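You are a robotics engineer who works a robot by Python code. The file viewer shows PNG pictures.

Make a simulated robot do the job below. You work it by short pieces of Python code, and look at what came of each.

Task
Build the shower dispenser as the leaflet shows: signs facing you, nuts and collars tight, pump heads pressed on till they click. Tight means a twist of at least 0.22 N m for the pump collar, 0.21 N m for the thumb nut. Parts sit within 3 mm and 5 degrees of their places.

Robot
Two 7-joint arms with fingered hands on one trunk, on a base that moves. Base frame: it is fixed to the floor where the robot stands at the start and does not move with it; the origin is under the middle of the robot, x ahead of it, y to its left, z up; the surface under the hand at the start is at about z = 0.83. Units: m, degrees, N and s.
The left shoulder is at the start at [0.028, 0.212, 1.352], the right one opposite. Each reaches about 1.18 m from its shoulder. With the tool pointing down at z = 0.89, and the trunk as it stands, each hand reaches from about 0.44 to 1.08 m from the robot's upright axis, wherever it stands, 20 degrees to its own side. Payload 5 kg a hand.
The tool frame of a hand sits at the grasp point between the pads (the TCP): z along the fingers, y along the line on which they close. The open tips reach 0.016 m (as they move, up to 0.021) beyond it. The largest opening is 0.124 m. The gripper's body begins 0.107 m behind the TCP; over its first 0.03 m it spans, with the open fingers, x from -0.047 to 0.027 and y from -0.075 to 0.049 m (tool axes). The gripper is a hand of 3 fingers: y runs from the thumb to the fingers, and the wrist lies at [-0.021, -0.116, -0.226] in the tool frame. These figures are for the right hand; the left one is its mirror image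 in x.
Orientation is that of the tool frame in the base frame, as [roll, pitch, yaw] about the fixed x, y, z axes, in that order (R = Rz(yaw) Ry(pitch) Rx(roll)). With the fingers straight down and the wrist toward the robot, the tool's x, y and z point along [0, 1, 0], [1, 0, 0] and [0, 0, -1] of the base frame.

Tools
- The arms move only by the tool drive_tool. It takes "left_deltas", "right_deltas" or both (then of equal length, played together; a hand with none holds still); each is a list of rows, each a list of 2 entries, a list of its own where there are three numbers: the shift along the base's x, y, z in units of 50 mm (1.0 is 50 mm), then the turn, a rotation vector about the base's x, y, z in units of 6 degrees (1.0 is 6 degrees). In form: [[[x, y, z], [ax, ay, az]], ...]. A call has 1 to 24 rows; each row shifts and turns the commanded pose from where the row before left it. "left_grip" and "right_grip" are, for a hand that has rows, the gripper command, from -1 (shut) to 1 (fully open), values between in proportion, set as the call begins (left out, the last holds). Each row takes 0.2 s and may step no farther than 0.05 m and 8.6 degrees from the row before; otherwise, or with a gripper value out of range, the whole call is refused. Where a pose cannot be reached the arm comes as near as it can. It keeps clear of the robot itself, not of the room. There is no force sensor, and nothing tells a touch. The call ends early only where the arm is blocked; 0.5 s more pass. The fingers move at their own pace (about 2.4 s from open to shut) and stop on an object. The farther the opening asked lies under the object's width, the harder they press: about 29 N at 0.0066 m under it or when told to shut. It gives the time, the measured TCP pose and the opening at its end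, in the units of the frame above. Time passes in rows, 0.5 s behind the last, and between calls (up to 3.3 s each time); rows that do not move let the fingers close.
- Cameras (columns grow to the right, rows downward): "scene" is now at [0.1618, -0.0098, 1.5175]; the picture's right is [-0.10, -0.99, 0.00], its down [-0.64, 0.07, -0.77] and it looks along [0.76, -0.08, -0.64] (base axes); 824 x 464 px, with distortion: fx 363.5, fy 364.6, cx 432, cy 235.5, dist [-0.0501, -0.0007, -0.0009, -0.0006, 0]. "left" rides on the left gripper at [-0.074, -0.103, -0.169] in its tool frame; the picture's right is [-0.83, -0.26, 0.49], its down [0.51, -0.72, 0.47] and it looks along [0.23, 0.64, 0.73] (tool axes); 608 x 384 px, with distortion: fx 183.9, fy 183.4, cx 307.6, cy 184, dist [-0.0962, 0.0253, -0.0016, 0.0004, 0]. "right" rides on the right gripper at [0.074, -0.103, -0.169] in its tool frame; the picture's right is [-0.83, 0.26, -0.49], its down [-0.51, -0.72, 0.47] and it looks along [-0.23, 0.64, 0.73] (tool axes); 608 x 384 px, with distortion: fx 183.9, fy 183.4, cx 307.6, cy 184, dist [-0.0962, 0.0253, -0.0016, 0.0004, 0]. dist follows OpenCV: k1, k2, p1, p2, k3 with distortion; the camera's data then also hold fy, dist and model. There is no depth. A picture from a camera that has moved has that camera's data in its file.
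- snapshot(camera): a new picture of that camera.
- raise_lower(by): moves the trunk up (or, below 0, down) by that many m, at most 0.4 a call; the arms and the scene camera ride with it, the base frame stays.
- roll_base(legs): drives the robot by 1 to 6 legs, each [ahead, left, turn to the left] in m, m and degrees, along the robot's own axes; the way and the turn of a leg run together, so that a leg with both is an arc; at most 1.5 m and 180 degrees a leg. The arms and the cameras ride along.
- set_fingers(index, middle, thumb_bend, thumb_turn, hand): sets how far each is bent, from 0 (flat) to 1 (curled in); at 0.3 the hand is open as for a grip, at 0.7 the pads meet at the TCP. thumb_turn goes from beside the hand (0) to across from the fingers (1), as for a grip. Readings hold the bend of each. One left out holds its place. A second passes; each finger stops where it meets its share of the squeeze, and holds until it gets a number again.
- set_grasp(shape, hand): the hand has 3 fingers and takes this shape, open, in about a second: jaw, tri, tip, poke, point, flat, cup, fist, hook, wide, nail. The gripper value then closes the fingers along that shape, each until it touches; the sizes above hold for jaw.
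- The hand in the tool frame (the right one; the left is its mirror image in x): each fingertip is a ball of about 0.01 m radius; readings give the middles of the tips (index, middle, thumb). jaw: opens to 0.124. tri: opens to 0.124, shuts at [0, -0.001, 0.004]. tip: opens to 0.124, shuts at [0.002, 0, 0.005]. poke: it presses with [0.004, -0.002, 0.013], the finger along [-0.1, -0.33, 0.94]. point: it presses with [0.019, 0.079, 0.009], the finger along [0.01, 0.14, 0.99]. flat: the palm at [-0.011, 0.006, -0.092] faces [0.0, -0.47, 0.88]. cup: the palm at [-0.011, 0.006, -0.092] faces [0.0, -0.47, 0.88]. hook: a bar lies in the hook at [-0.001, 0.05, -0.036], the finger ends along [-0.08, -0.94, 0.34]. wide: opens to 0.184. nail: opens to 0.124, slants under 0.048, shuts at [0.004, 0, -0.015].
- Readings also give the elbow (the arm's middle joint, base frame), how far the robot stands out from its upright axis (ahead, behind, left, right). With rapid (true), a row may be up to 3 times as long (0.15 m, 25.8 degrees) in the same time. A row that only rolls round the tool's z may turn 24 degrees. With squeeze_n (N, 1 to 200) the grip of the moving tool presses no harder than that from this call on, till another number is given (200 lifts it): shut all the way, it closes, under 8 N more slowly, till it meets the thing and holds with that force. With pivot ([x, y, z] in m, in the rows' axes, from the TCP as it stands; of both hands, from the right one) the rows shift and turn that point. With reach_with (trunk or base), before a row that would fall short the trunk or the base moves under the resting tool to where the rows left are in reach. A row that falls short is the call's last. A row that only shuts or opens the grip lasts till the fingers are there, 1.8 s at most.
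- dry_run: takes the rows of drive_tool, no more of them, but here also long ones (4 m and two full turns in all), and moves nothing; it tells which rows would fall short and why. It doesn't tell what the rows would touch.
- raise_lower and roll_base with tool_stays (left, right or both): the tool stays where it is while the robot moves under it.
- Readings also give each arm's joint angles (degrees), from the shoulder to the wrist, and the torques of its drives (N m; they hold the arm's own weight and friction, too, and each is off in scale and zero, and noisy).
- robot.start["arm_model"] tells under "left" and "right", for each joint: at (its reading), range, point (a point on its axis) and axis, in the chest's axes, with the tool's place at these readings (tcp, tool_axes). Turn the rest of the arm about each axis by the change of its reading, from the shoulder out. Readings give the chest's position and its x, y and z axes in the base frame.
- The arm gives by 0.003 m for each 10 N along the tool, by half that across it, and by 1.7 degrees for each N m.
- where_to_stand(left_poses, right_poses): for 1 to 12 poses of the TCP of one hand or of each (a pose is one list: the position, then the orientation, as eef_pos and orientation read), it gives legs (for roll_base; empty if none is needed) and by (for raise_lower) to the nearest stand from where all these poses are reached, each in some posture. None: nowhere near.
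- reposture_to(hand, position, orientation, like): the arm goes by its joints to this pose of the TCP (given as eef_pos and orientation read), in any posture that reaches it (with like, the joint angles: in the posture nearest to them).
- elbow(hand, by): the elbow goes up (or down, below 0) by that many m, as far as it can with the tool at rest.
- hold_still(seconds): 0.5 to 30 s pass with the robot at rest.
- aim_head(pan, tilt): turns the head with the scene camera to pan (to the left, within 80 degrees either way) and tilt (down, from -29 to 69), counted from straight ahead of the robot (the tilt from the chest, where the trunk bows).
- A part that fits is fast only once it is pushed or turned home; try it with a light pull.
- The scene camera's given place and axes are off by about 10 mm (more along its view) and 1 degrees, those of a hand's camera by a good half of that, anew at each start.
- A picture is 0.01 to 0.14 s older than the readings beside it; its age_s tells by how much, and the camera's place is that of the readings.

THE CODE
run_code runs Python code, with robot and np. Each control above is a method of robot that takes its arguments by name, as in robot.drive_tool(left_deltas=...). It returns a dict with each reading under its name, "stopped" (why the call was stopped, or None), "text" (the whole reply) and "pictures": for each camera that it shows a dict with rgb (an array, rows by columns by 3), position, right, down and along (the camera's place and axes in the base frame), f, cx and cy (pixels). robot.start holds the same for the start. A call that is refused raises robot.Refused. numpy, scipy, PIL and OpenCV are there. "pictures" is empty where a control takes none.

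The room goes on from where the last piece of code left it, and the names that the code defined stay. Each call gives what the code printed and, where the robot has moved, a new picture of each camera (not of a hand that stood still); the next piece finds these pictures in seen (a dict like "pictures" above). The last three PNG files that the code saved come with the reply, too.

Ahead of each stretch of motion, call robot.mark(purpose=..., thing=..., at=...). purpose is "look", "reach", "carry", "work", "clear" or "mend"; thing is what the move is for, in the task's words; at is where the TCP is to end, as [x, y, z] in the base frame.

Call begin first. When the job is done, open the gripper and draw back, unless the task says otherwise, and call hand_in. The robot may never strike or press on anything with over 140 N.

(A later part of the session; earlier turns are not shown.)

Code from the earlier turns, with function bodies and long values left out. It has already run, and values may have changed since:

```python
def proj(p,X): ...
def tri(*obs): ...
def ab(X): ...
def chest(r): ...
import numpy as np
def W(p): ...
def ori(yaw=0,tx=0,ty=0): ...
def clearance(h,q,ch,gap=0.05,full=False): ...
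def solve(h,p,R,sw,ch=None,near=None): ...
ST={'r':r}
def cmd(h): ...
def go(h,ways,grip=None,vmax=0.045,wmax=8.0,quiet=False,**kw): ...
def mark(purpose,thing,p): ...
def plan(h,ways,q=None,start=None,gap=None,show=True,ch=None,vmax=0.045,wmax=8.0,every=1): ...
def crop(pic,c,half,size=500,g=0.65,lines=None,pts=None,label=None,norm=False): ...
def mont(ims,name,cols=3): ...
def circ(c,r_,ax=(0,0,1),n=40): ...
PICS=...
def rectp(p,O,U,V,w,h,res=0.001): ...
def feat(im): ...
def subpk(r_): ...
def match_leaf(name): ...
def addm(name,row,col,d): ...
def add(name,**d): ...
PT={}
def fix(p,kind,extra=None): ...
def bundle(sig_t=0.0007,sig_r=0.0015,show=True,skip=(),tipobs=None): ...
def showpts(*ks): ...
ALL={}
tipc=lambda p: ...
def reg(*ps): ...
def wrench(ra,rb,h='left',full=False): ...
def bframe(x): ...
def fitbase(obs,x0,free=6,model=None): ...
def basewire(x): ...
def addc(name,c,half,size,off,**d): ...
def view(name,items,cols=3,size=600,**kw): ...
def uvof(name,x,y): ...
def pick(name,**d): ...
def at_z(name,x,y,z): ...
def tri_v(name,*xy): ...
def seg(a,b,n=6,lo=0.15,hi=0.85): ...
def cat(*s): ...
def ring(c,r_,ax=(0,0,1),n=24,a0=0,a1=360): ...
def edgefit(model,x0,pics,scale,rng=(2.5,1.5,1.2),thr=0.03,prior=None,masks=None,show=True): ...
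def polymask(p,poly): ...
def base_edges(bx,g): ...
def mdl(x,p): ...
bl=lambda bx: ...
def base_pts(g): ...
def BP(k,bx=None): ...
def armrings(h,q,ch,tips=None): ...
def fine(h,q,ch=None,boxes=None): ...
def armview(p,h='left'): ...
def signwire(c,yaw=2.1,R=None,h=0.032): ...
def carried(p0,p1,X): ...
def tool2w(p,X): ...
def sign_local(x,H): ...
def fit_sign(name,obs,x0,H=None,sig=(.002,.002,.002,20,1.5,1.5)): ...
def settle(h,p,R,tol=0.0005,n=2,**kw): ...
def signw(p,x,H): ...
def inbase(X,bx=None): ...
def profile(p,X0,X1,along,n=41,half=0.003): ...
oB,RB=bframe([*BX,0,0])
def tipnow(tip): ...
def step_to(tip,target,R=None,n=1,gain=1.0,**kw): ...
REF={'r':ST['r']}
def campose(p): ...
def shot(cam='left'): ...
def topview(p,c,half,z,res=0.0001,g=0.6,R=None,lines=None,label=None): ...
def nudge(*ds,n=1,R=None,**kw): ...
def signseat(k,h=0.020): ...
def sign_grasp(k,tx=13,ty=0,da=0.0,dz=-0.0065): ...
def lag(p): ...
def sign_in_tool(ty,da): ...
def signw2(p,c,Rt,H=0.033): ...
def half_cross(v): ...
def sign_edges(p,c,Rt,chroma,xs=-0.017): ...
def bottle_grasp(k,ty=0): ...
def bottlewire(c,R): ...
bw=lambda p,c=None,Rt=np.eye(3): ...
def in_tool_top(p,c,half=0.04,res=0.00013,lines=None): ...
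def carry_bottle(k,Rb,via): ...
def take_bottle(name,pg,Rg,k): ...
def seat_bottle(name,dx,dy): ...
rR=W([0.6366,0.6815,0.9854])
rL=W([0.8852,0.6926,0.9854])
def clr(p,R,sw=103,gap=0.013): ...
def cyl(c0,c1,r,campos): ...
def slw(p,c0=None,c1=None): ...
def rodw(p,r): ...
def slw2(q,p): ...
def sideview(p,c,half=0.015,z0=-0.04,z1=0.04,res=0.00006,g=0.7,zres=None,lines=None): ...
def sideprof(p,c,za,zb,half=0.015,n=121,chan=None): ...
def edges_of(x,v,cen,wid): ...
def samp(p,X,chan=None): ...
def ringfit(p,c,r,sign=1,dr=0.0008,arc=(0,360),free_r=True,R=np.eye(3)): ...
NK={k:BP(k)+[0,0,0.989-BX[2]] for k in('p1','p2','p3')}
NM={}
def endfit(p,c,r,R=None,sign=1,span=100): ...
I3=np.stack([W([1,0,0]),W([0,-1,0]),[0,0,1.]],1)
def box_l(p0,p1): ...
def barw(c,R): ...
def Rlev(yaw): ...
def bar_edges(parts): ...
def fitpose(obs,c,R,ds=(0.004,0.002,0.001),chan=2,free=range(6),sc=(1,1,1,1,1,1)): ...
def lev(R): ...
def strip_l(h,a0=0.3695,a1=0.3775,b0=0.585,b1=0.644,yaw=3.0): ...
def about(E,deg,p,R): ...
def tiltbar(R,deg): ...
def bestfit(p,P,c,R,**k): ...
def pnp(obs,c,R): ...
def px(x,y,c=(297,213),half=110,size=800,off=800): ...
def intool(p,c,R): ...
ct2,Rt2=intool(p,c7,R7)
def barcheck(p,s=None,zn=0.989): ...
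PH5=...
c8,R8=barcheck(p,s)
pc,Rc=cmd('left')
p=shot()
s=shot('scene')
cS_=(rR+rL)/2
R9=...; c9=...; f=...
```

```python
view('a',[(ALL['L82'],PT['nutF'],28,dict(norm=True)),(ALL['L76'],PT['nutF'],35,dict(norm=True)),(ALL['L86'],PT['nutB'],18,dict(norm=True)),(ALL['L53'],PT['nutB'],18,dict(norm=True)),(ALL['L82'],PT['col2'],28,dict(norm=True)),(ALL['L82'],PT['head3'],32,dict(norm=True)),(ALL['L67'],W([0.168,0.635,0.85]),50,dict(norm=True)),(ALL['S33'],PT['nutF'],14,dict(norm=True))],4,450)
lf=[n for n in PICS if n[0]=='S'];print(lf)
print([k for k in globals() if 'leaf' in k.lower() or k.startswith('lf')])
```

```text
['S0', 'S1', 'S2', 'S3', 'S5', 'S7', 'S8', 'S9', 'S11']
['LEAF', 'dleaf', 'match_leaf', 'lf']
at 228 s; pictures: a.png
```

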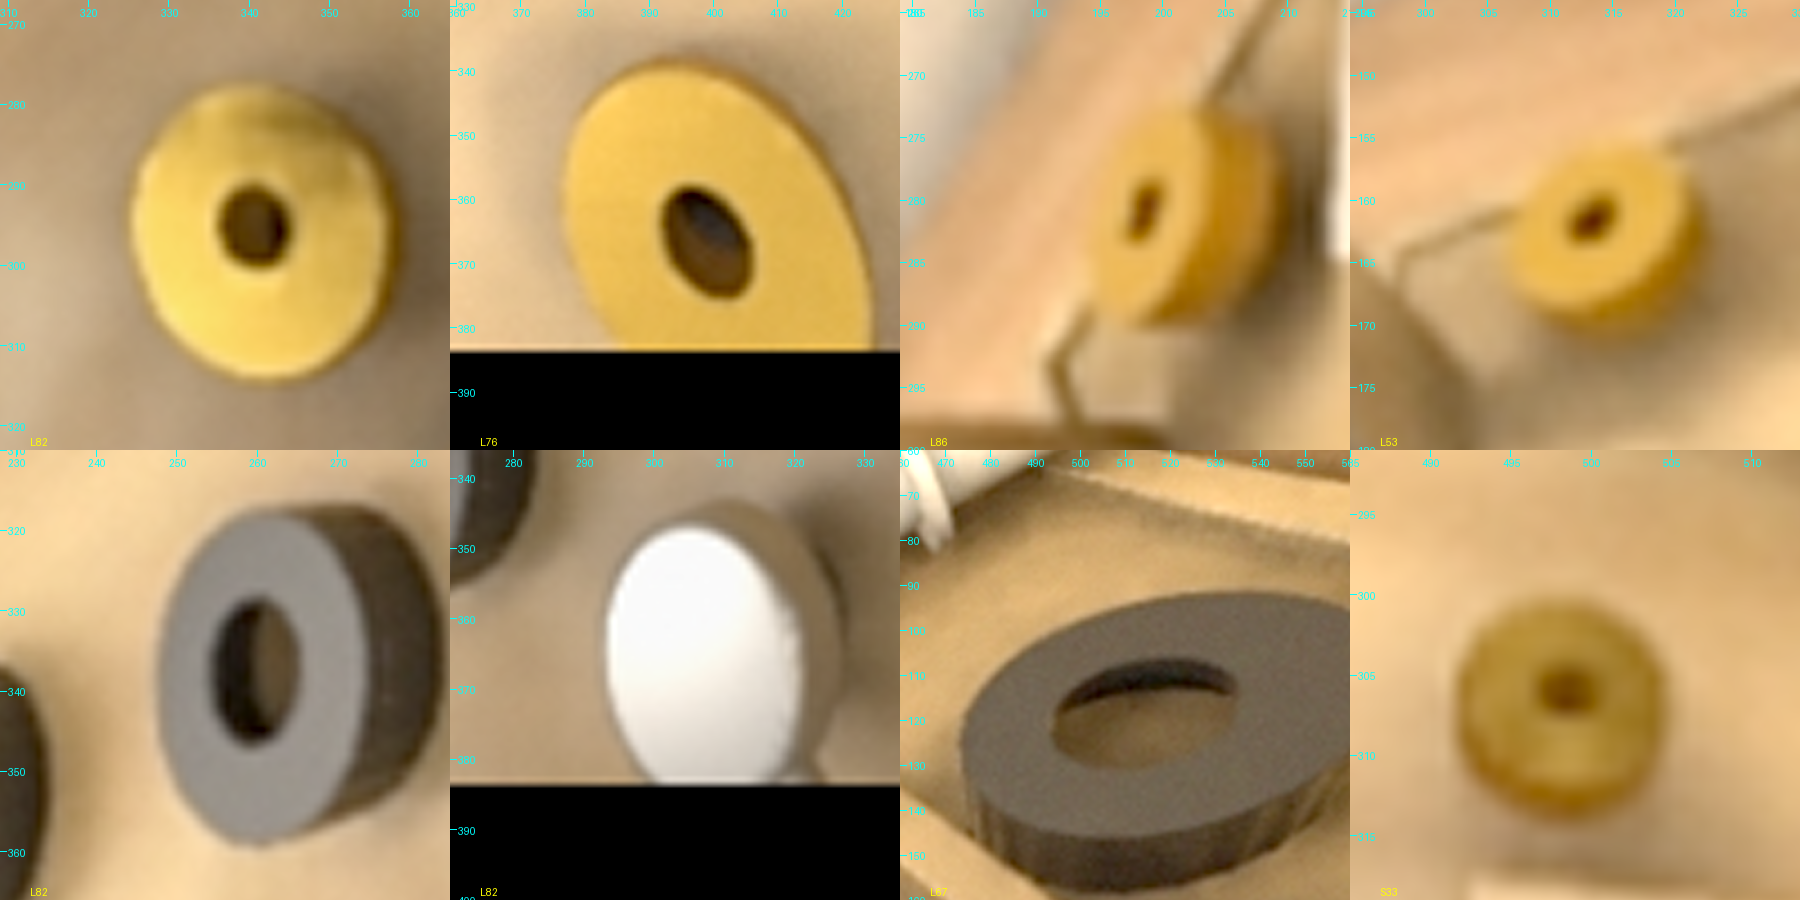

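```python
def ring3d(names,c,r,sign,show=True,dr=0.0008):
    obs=[]
    for n in names:
        q=ALL[n];u=np.ravel(proj(q,c))
        if not(8<u[0]<q['rgb'].shape[1]-8 and 8<u[1]<q['rgb'].shape[0]-8):continue
        cc,rr,sc=ringfit(q,c,r,sign=sign,dr=dr)
        if sc>0.25 and abs(rr-r)<0.3*r+0.0005: obs.append((q,*np.ravel(proj(q,cc))))
    X,res=tri(*obs)
    if show: print([o[0]['name'] for o in obs],ab(X).round(4),(np.array(res)*1000).round(1))
    return X
N_=['L51','L58','L65','L76','L77','L78','L80','L82','L83','L84','L86','L48','L54','L56','L53','L59','L66','L67','L70','L75']
for k,c,r in (('nutF',PT['nutF'],0.0035),('nutB',PT['nutB'],0.003),('col1',PT['col1'],0.007),('col2',PT['col2'],0.007),('col3',W([0.172,0.634,0.8535]),0.007)):
    print(k);PT[k]=ring3d(N_,c,r,1)
ims=[]
for k,n in (('nutF','L82'),('nutF','L84'),('nutB','L53'),('nutB','L86'),('col2','L82'),('col1','L53'),('col3','L58'),('col3','L82')):
    X=PT[k];r=0.014 if k[0]=='n' else 0.018;q=ALL[n];B=X.copy();B[2]=0.839;d=X-q['position'];B2=q['position']+d*1
    cb=circ(B,r);cb=q['position']+(cb-q['position'])*((X[2]-q['position'][2])/(0.839-q['position'][2]))
    ims.append(topview(q,X,(0.027,0.027),X[2],res=0.00012,R=I3,lines=[circ(X,r),(cb,(255,0,0))],label=n+k))
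mont(ims,'a.png',4)
```

```text
nutF
['L51', 'L58', 'L76', 'L77', 'L78', 'L80', 'L82', 'L83', 'L84', 'L86', 'L48', 'L59'] [0.323  0.4754 0.85  ] [1.  1.2 0.5 0.9 0.7 0.6 0.7 0.7 0.4 2.  1.2 0.6]
nutB
['L51', 'L76', 'L77', 'L78', 'L80', 'L83', 'L84', 'L86', 'L54', 'L56', 'L53', 'L75'] [0.5139 0.7291 0.8519] [1.6 0.3 1.3 0.8 1.1 0.5 0.4 1.1 0.9 1.2 0.7 0.9]
col1
['L51', 'L58', 'L78', 'L80', 'L82', 'L48', 'L54', 'L56', 'L53', 'L59'] [0.4785 0.5218 0.8517] [1.7 1.4 1.  1.  0.8 0.9 0.7 1.6 1.  1. ]
col2
['L51', 'L58', 'L77', 'L78', 'L80', 'L82', 'L83', 'L84', 'L86', 'L48', 'L54', 'L53', 'L59'] [0.4128 0.5002 0.8505] [0.9 1.4 0.9 0.7 0.6 0.7 0.9 0.1 1.9 0.5 1.4 0.3 1.1]
col3
['L77', 'L82', 'L83', 'L84', 'L48', 'L75'] [0.1705 0.6281 0.8528] [0.7 1.3 0.8 0.4 0.6 1. ]
at 228 s; pictures: a.png
```

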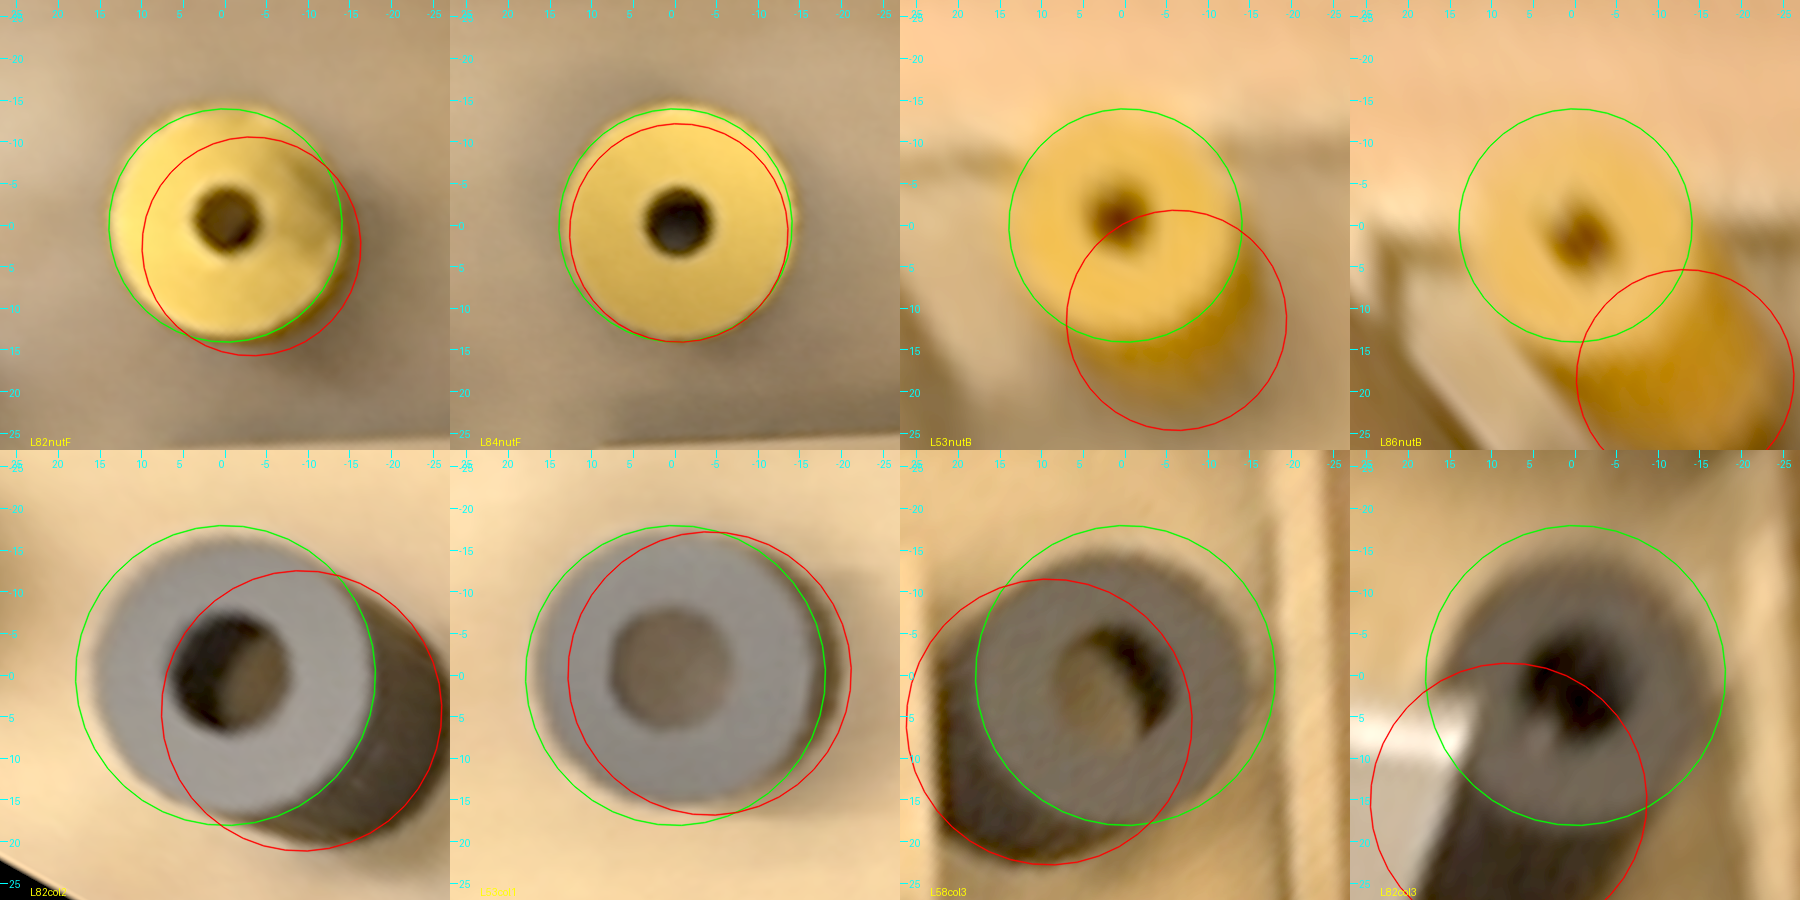

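```python
X=PT['nutF']
ims=[topview(ALL[n],X,(0.08,0.06),0.850,res=0.0002,R=I3,g=0.8) for n in ('L86','L83')]
X=PT['nutB']
ims+=[topview(ALL[n],X,(0.08,0.06),0.845,res=0.0002,R=I3,g=0.8) for n in ('L53','L56')]
mont(ims,'a.png',2)
view('b',[(ALL['L82'],W([0.32,0.445,0.85]),45,dict(norm=True)),(ALL['L86'],W([0.32,0.445,0.85]),55,dict(norm=True)),(ALL['S33'],W([0.33,0.455,0.85]),35,dict(norm=True))],3,620)
```

```text
at 228 s; pictures: a.png, b.png
```

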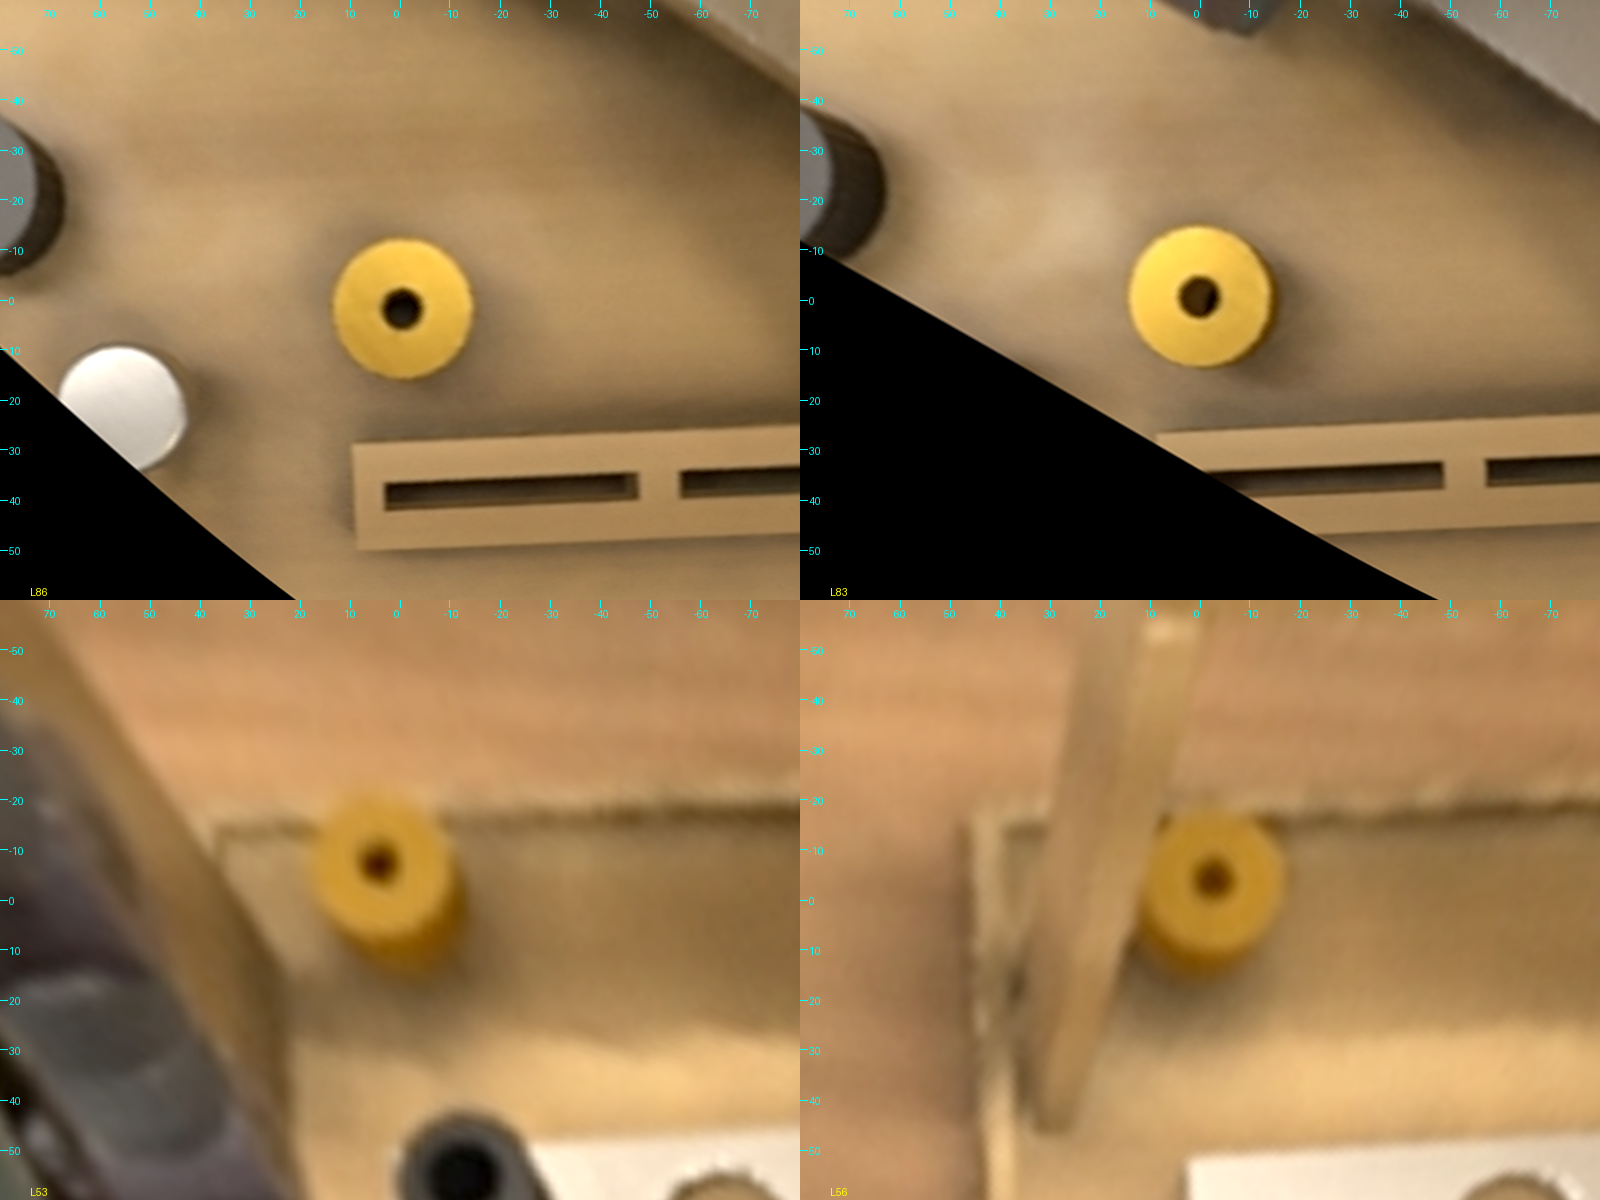

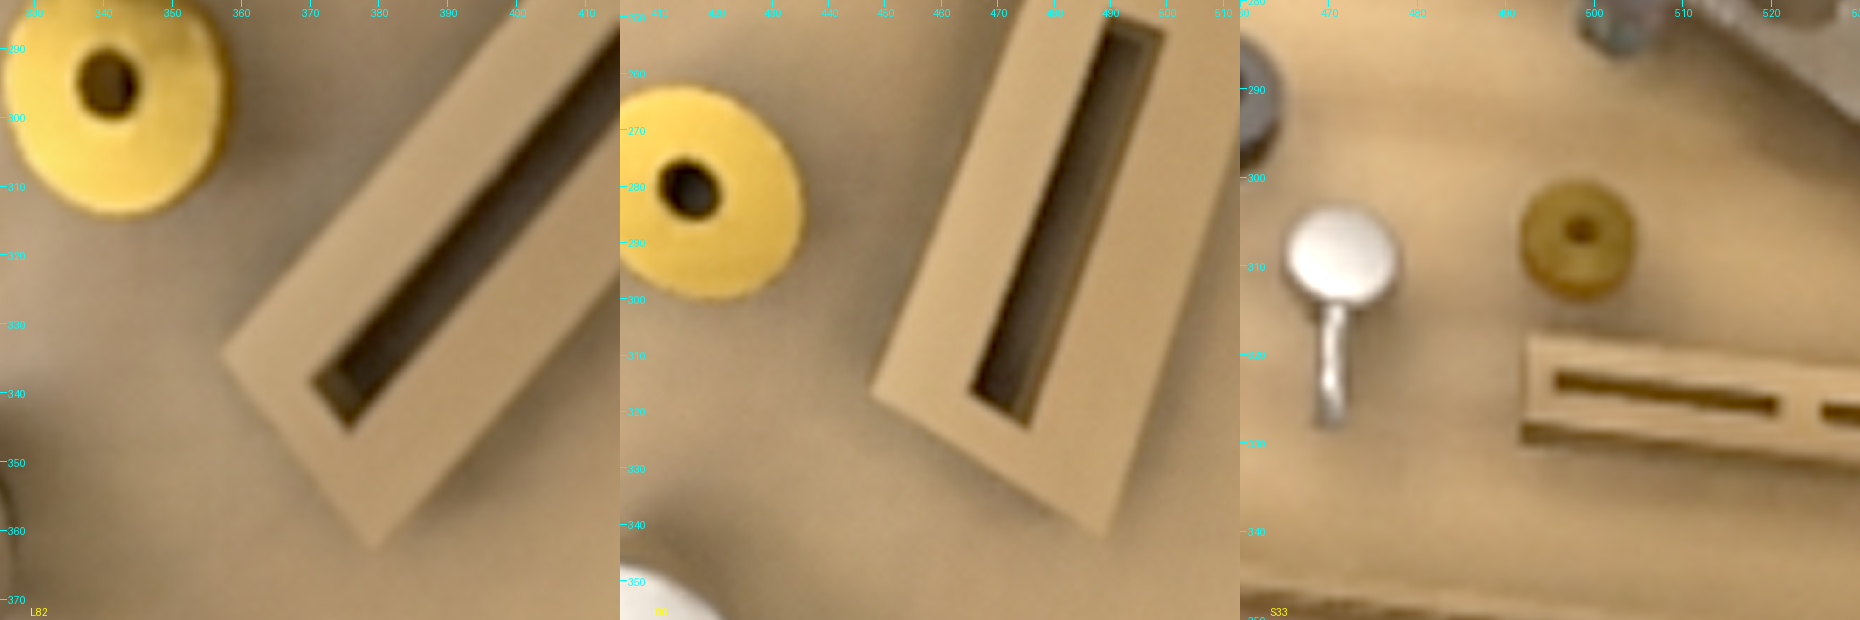

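```python
gT=np.array([0.003,0.0,0.004])
X=PT['nutF'].copy();X[2]=0.8495
for yw in (-53,70):
    R=ori(yw,0,0);pg=X-R@gT
    w=[(W([0.6,0.635,1.04]),ori(yw*0.2,0,0)),(W([0.42,0.55,1.0]),ori(yw*0.7,0,0)),(pg+[0,0,0.05],R),(pg,R)]
    print(yw);q=plan('left',w,gap=0.035,every=4);print(fine('left',q))
for rod in (rR,rL):
    for sw in (95,105,115):
        o=[]
        for yw in (75,60,40,20,0,-20,-40,-65,-80):
            R=ori(yw,0,0);pp=rod+[0,0,0.008]-R@gT;r_=solve('left',pp,R,sw)
            if r_ is None or r_[0] is None:o.append((yw,None));continue
            c_=clearance('left',r_[0],chest(ST['r']),0.035);o.append('%d:%.0f %.3f%s'%(yw,r_[1],c_[0],c_[1][:2]))
        print(ab(rod)[0].round(2),sw,o)
```

```text
-53
0 [0.705 0.667 1.034] elb [0.97 0.2  1.4 ] sw 108 lim j3 28 (0.05, 'upshelf', 'wrist') self 0.35
4 [0.564 0.618 1.032] elb [0.93 0.24 1.41] sw 108 lim j3 30 (0.041, 'leaflet', 'hand') self 0.34
8 [0.42 0.55 1.  ] elb [0.88 0.3  1.39] sw 108 lim j4 30 (0.09, 'leaflet', 'hand') self 0.32
12 [0.321 0.473 0.904] elb [0.82 0.34 1.33] sw 107 lim j3 29 (0.072, 'leaflet', 'fore') self 0.29
14 [0.321 0.473 0.854] elb [0.81 0.34 1.29] sw 106 lim j3 29 (0.046, 'leaflet', 'fore') self 0.27
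rows 15 worst (0.04, 'leaflet', 'hand') joint margin 28 q end [  98.   30. -118.  111.   40.  -35.   53.]
[(0.048, 'leaflet', 'fore'), (0.103, 'desk', 'hand'), (0.152, 'rightwall', 'hand')]
70
0 [0.705 0.667 1.034] elb [0.97 0.2  1.4 ] sw 107 lim j3 29 (0.051, 'upshelf', 'wrist') self 0.35
4 [0.564 0.618 1.032] elb [0.9  0.28 1.4 ] sw 107 lim j3 32 (0.052, 'leaflet', 'hand') self 0.32
8 [0.42 0.55 1.  ] elb [0.76 0.37 1.37] sw 104 lim j6 17 (0.088, 'upshelf', 'fore') self 0.29
12 [0.322 0.478 0.904] elb [0.64 0.4  1.27] sw 97 lim j6 7 (0.059, 'rightwall', 'wrist') self 0.25
14 [0.322 0.478 0.854] elb [0.63 0.39 1.24] sw 97 lim j6 10 (0.059, 'rightwall', 'wrist') self 0.25
rows 15 worst (0.051, 'upshelf', 'wrist') joint margin 7 q end [  92.    8. -111.   97.   63. -105.  162.]
[(0.067, 'rightwall', 'drum'), (0.078, 'jamb', 'drum'), (0.104, 'desk', 'hand')]
0.64 95 ['75:14 0.035up', '60:21 0.046up', '40:33 0.061up', '20:45 0.073up', '0:45 0.074ba', '-20:49 0.066le', '-40:52 0.062up', '-65:50 0.043up', '-80:52 0.034up']
0.64 105 ['75:20 0.017up', '60:27 0.030up', '40:36 0.046up', '20:36 0.059up', '0:35 0.064up', '-20:35 0.060up', '-40:36 0.048up', '-65:38 0.028up', '-80:39 0.017up']
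0.64 115 ['75:27 0.000up', '60:26 0.014up', '40:24 0.032up', '20:23 0.045up', '0:22 0.051up', '-20:21 0.047up', '-40:22 0.034up', '-65:24 0.014up', '-80:26 0.002up']
0.89 95 ['75:27 0.046up', '60:35 0.059up', '40:48 0.071ba', '20:55 0.066ba', '0:56 0.063ba', '-20:56 0.064ba', '-40:49 0.069ba', '-65:47 0.046up', '-80:35 0.036up']
0.89 105 ['75:32 0.031up', '60:37 0.046up', '40:36 0.065up', '20:36 0.066ba', '0:36 0.063ba', '-20:37 0.064ba', '-40:39 0.059up', '-65:42 0.036up', '-80:37 0.027up']
0.89 115 ['75:24 0.018up', '60:22 0.032up', '40:20 0.053up', '20:19 0.066ba', '0:19 0.063ba', '-20:21 0.064ba', '-40:24 0.048up', '-65:28 0.026up', '-80:30 0.017up']
at 228 s; pictures: none, as the robot has not moved
```

```python
yw=-53;Rn=ori(yw,0,0);pg=X-Rn@gT
w=[(W([0.6,0.645,1.04]),ori(yw*0.2,0,0)),(W([0.42,0.55,1.0]),ori(yw*0.7,0,0)),(pg+[0,0,0.055],Rn),(pg+[0,0,0.025],Rn,2)]
mark('reach','thumb nut',pg)
go('left',w,grip=-0.42);REF['r']=ST['r']
p=shot();print(lag(p),p['tips'])
Xn=PT['nutF'];c,r,sc=ringfit(p,Xn,0.0038);print(ab(c).round(4),r,sc,'in tool',((c-p['pose'][0])@p['pose'][1]*1000).round(1))
T=tool2w(p,p['tips'])
mont([topview(p,Xn,(0.06,0.05),Xn[2],res=0.00015,R=I3,lines=[circ(c,0.01425)]+[circ(np.r_[t[:2],Xn[2]],0.0105) for t in T])],'a.png',1)
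```

```text
t 232.4 stop None | left tcp [0.3221 0.4721 0.8789] ori [-52.8   0.    0.2] gap 0.0363 sw 106 q [  99.7   30.  -118.1  112.5   42.1  -35.2   52.6] tq [37.94, -2.77, 18.68, 3.72, -0.37, 0.54, 0.33] (0.06, 'leaflet', 'fore')
   err mm [ 0.9 -1.   0.4] deg [ 0.16 -0.12  0.2 ]
[-1.2 -2.2 -0.3] [[-0.0095  0.0279  0.0046]
 [ 0.0161  0.028   0.0048]
 [ 0.0001 -0.0278  0.0035]]
[0.3211 0.4751 0.85  ] 0.0034685678053193833 0.7098521284537428 in tool [ 4.2  1.6 28.2]
at 232 s; pictures: scene, left, a.png
```

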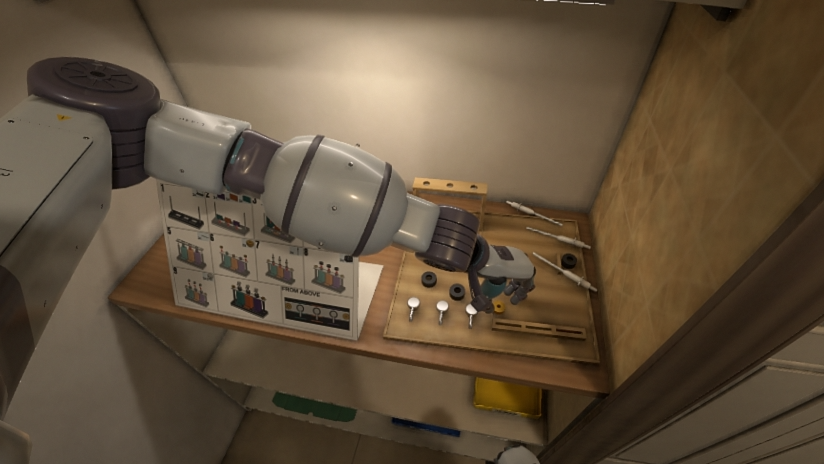

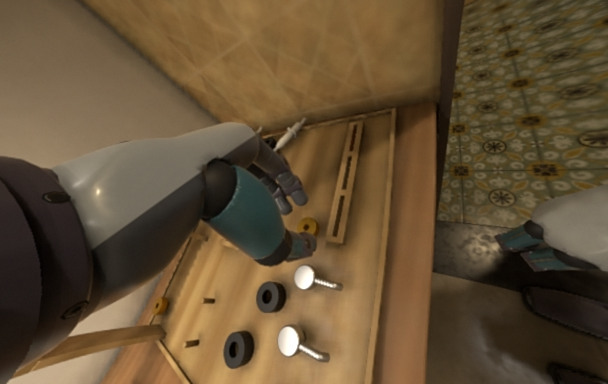

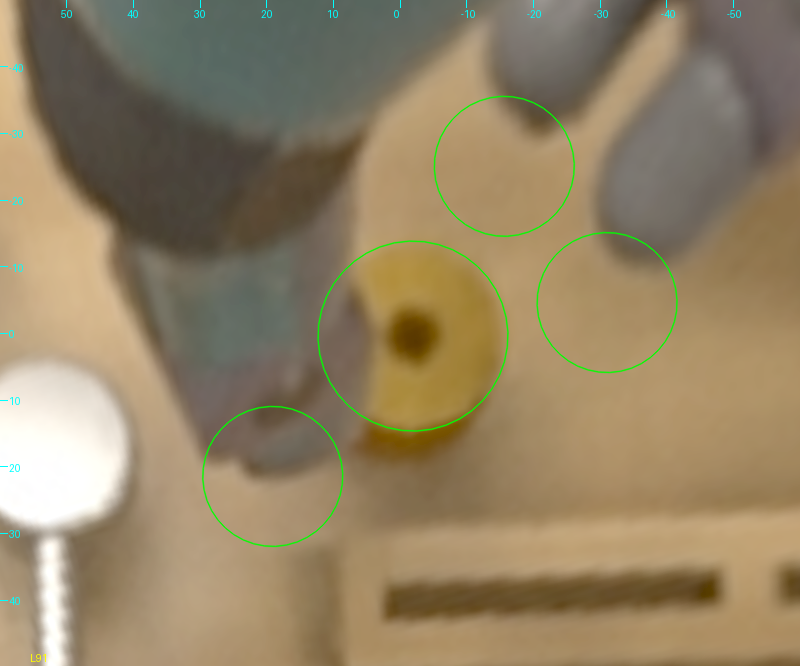

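```python
pg2=pg+W([-0.0005,0.001,-0.0008])
go('left',[(pg2+[0,0,0.006],Rn,2),(pg2,Rn,1)],quiet=True);print(wrench(REF['r'],ST['r']))
go('left',[(pg2,Rn,1)],grip=-1,squeeze_n=10);print(ST['r']['left_fingertips'],wrench(REF['r'],ST['r']))
pA=shot();cA,r,sc=ringfit(pA,Xn,0.0038);print('in tool',((cA-pA['pose'][0])@pA['pose'][1]*1000).round(1),sc)
assert 0.018<ST['r']['left_finger_gap']<0.03
mark('carry','thumb nut',rR+[0,0,0.012])
go('left',[(pg2+[0,0,0.008],Rn,1),(pg2+[0,0,0.04],Rn,2)],quiet=True)
p=shot();s=shot('scene');print(p['tips'],ST['r']['left_finger_gap'])
cN=(cA-pA['pose'][0])@pA['pose'][1]
def nutw(p,c,h=0.008,r=0.01425,rh=0.004,hb=None):
    z=p['pose'][1][:,2];X=tool2w(p,c);return [circ(X,r,z),circ(X,rh,z),circ(X+z*h,r,z)]
view('a',[(pA,tool2w(pA,cN),30,dict(norm=True,lines=nutw(pA,cN))),(p,tool2w(p,cN),30,dict(norm=True,lines=nutw(p,cN))),(s,tool2w(p,cN),25,dict(norm=True,lines=nutw(p,cN)))],3,620)
```

```text
[-0.2 -0.3 -1.4]
t 234.2 stop None | left tcp [0.3216 0.4732 0.8553] ori [-52.8  -0.1   0.2] gap 0.0241 sw 105 q [  96.9   29.7 -117.8  110.6   39.9  -34.5   52.4] tq [35.22, -1.0, 17.03, 3.69, -0.32, 0.01, 0.34] (0.048, 'leaflet', 'fore')
   err mm [ 0.9 -0.9  2.6] deg [ 0.1 -0.2  0.2]
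[[-0.0087, 0.0203, 0.0052], [0.0156, 0.0205, 0.0057], [0.0007, -0.0227, 0.0035]] [ 1.5 -0.7 -2.4]
in tool [3.6 2.1 4.4] 0.799682964537992
[[-0.0088  0.0168  0.0048]
 [ 0.0159  0.0178  0.0044]
 [-0.0002 -0.0217  0.0042]] 0.0175
at 236 s; pictures: scene, left, a.png
```

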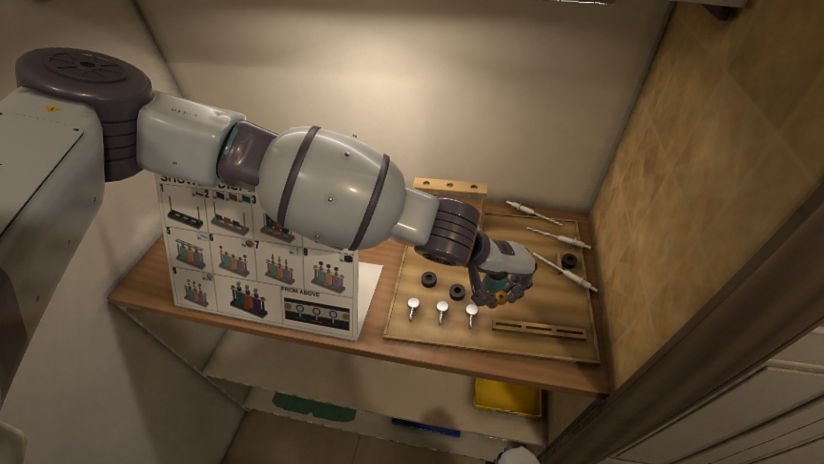

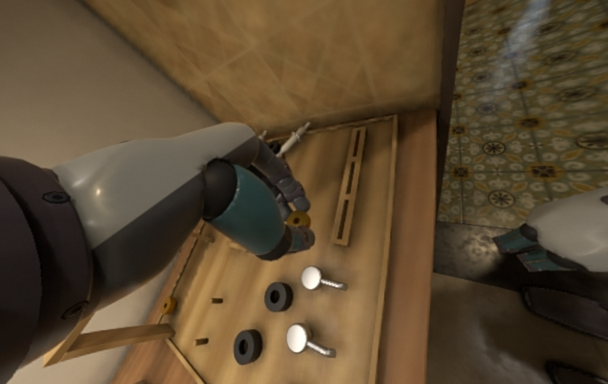

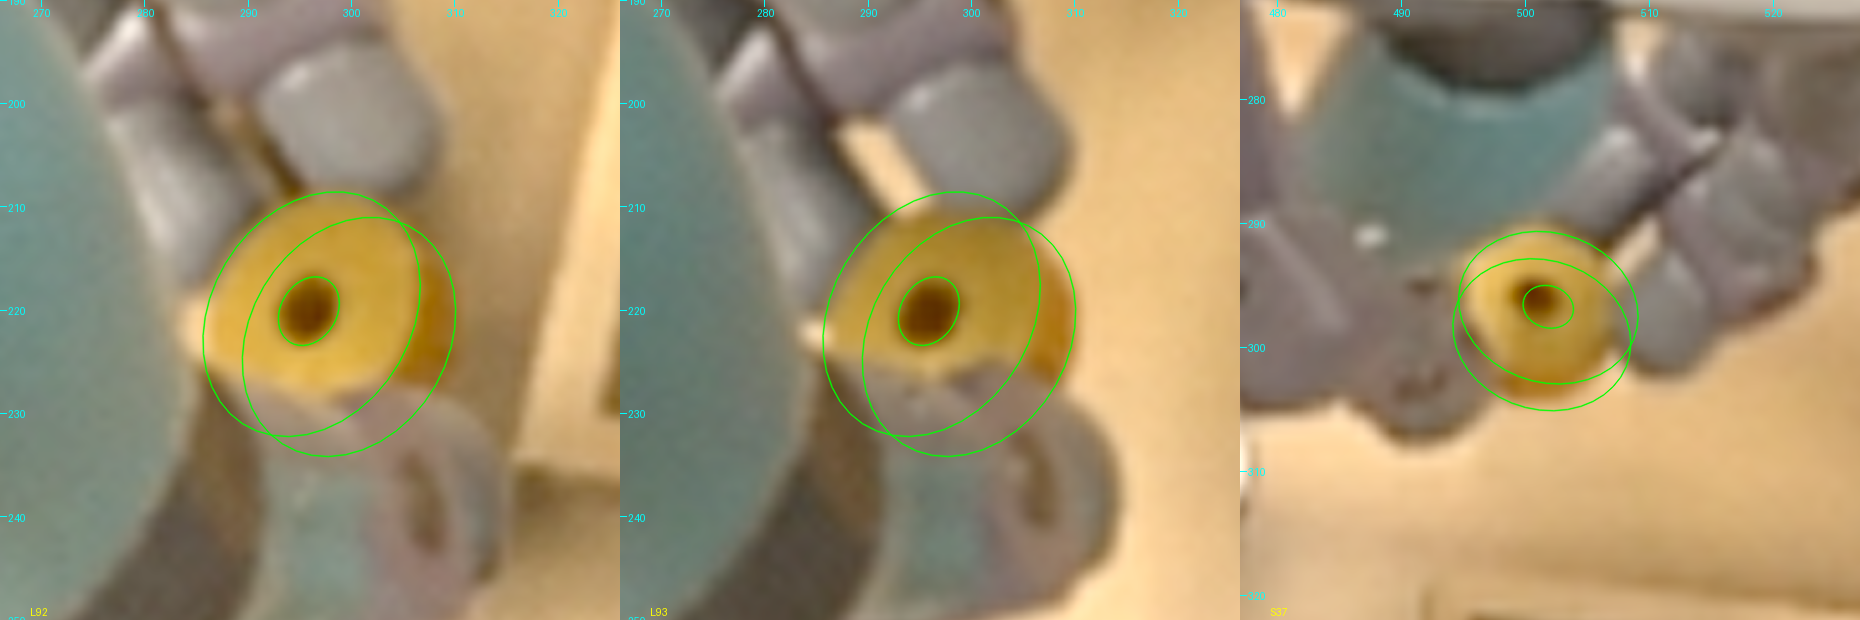

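```python
for n in ('L89','L90','L60','L61','L64'):
    q=ALL[n];o={}
    for k in NK:
        c,r,sc=ringfit(q,NK[k],0.0087)
        if sc>0.4 and abs(r-0.0087)<0.0006:o[k]=c
    print(n,{k:(ab(v-NK[k])*1000).round(1)[:2].tolist() for k,v in o.items()});NM[n]=o
q=ALL['L89'];sh=NM['L89']['p1']-NK['p1']
ims=[topview(ALL[n],r_+NM[n].get(k,NK[k])-NK[k],(0.01,0.01),0.9858,res=0.00005,R=I3,g=1.3,lines=[circ(r_+NM[n].get(k,NK[k])-NK[k],0.0038)]) for n,r_,k in (('L89',rR,'p1'),('L90',rR,'p1'),('L60',rR,'p1'),('L64',rL,'p3'))]
mont(ims,'b.png',4)
Rr=ori(40,0,0)
cN=np.array([0.0036,0.0021,0.0044]);HN=0.011
top=rR+W([-0.0005,0.002,HN+0.005])-Rr@cN
w=[(W([0.38,0.53,0.97]),ori(-30,0,0)),(W([0.52,0.61,1.03]),ori(10,0,0)),(top+W([-0.02,-0.012,0.012]),Rr),(top,Rr,2)]
q=plan('left',w,gap=0.025,show=False)
go('left',w);REF['r']=ST['r']
p=shot();s=shot('scene');print(lag(p))
view('a',[(p,tool2w(p,cN),45,dict(norm=True,lines=nutw(p,cN)+cyl(rR,rR-[0,0,0.018],0.0038,p['position'])+barw(cS_,RB))),(s,tool2w(p,cN),25,dict(norm=True))],2,800)
```

```text
L89 {'p1': [-1.9, -2.1], 'p2': [-1.1, -2.4]}
L90 {'p1': [-1.9, 1.0], 'p2': [-0.9, 0.9]}
L60 {'p1': [-0.2, -0.2], 'p2': [1.0, -0.6], 'p3': [0.7, -0.5]}
L61 {'p1': [0.4, -1.0], 'p2': [1.6, -1.4], 'p3': [0.9, -1.4]}
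L64 {'p1': [-0.4, 0.9], 'p2': [1.1, 0.7], 'p3': [0.9, 0.6]}
rows 14 worst (0.043, 'upshelf', 'fore') joint margin 28 q end [ 106.   41. -107.   97.   52.  -79.  101.]
t 239.3 stop None | left tcp [0.6324 0.6836 1.0045] ori [40.1  0.1 -0.2] gap 0.0177 sw 102 q [ 104.6   41.1 -106.4   96.5   51.5  -78.9  101.1] tq [42.19, -2.25, 20.14, -0.04, -1.54, -0.66, 0.42] (0.046, 'upshelf', 'fore')
   err mm [ 0.4 -0.6 -1.3] deg [0.21 0.09 0.1 ]
[ 3.  -1.3 -0.5]
at 239 s; pictures: scene, left, b.png, a.png
```

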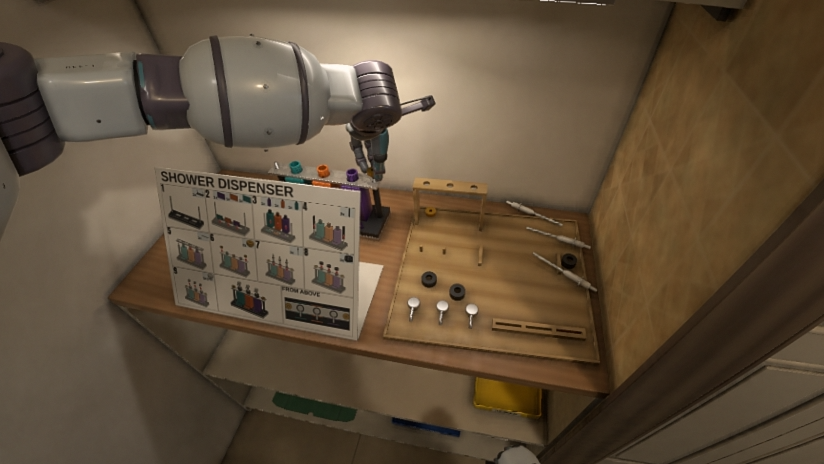

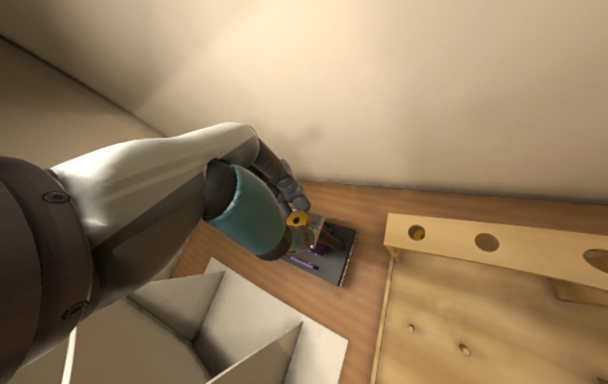

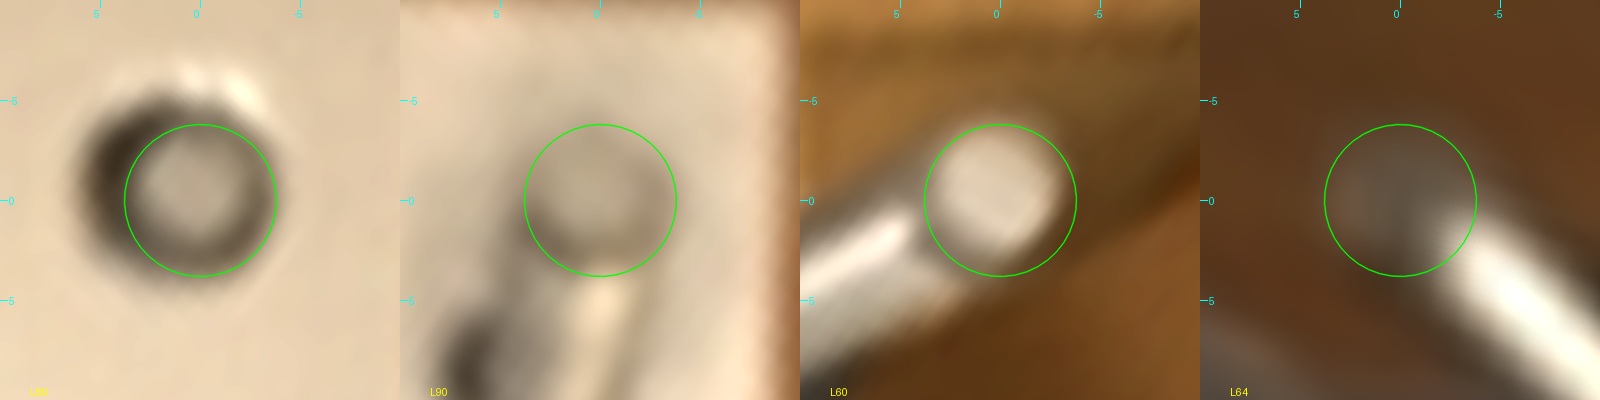

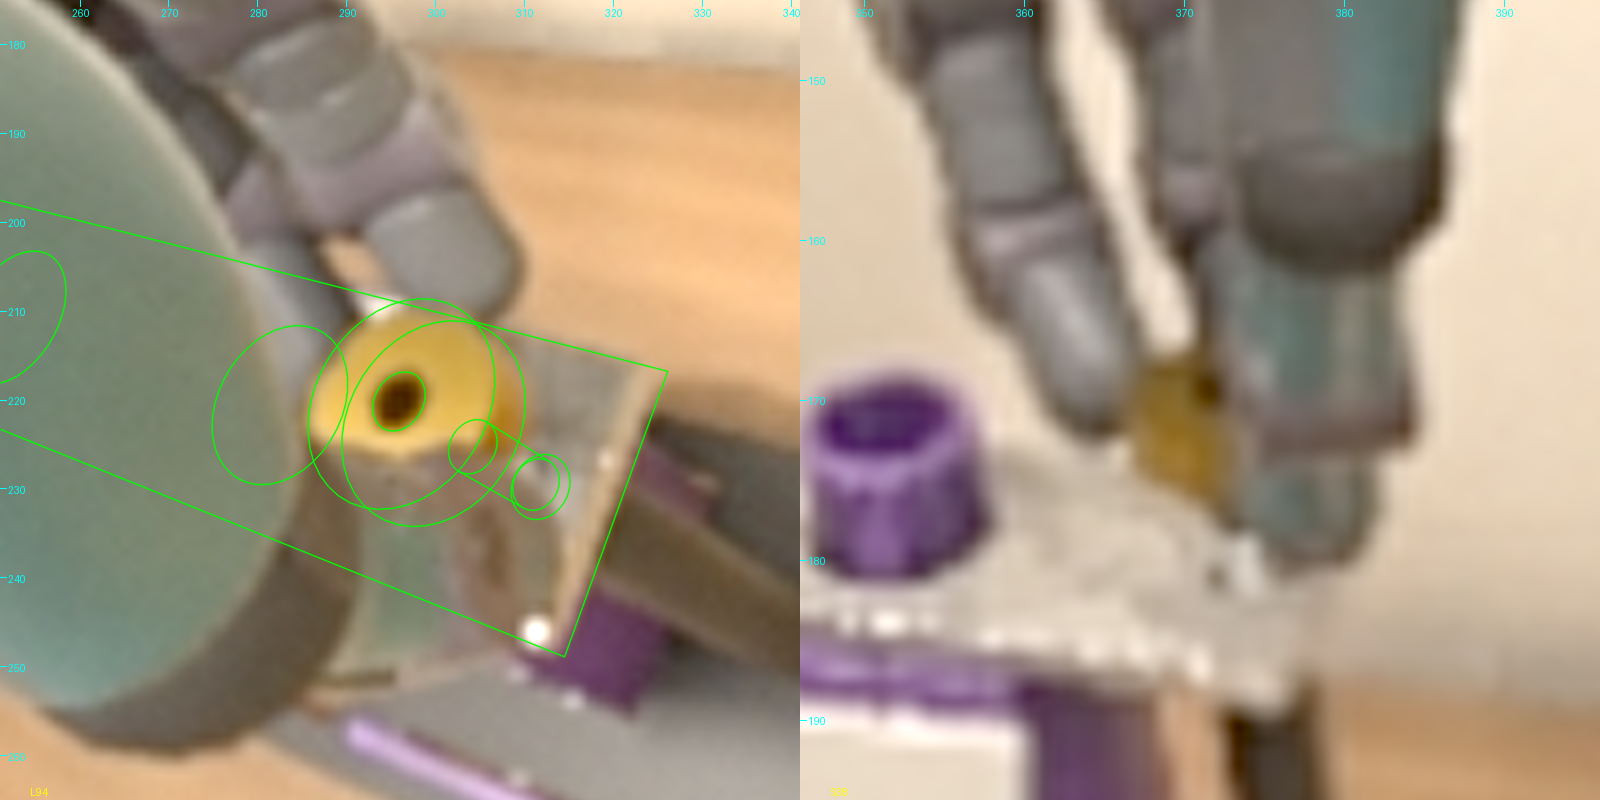

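```python
ZB=0.9675
c,r,sc=ringfit(p,tool2w(p,cN),0.0038);print('nut in tool',((c-p['pose'][0])@p['pose'][1]*1000).round(1),'nut - rR',ab(c-rR)*1000)
def at(X,z): return np.r_[X[:2],z]
q=ALL['L90'];r90=rR+NM['L90']['p1']-NK['p1']+W([0.0001,0.0006,0])
mont([topview(q,at(r90,ZB),(0.03,0.03),ZB,res=0.0001,lines=[circ(at(r90,ZB),0.0038)],g=1.0),topview(p,at(c,ZB),(0.03,0.03),ZB,res=0.0001,lines=[circ(at(c,ZB),0.0038)],g=1.0)],'a.png',2)
mont([sideview(p,at(c,0.9855),z0=-0.13,z1=0.03,half=0.02,res=0.0001,zres=0.00025),sideview(s,at(c,0.9855),z0=-0.13,z1=0.03,half=0.02,res=0.0001,zres=0.00025)],'b.png',2)
for q,za,zb in((p,-0.1,-0.07),(s,-0.08,-0.05)):
    x,im,u=sideprof(q,at(c,0.9855),za,zb);print(ab(u).round(2),edges_of(x,im[:,0],0,15))
```

```text
nut in tool [3.6 2.  4.4] nut - rR [ 2.427   0.5735 15.4669]
[-0.24  0.97  0.  ] (array([-8.94,  8.49]), np.float64(-0.22))
[-0.92  0.39  0.  ] (array([-5.59,  9.29]), np.float64(1.85))
at 239 s; pictures: a.png, b.png
```

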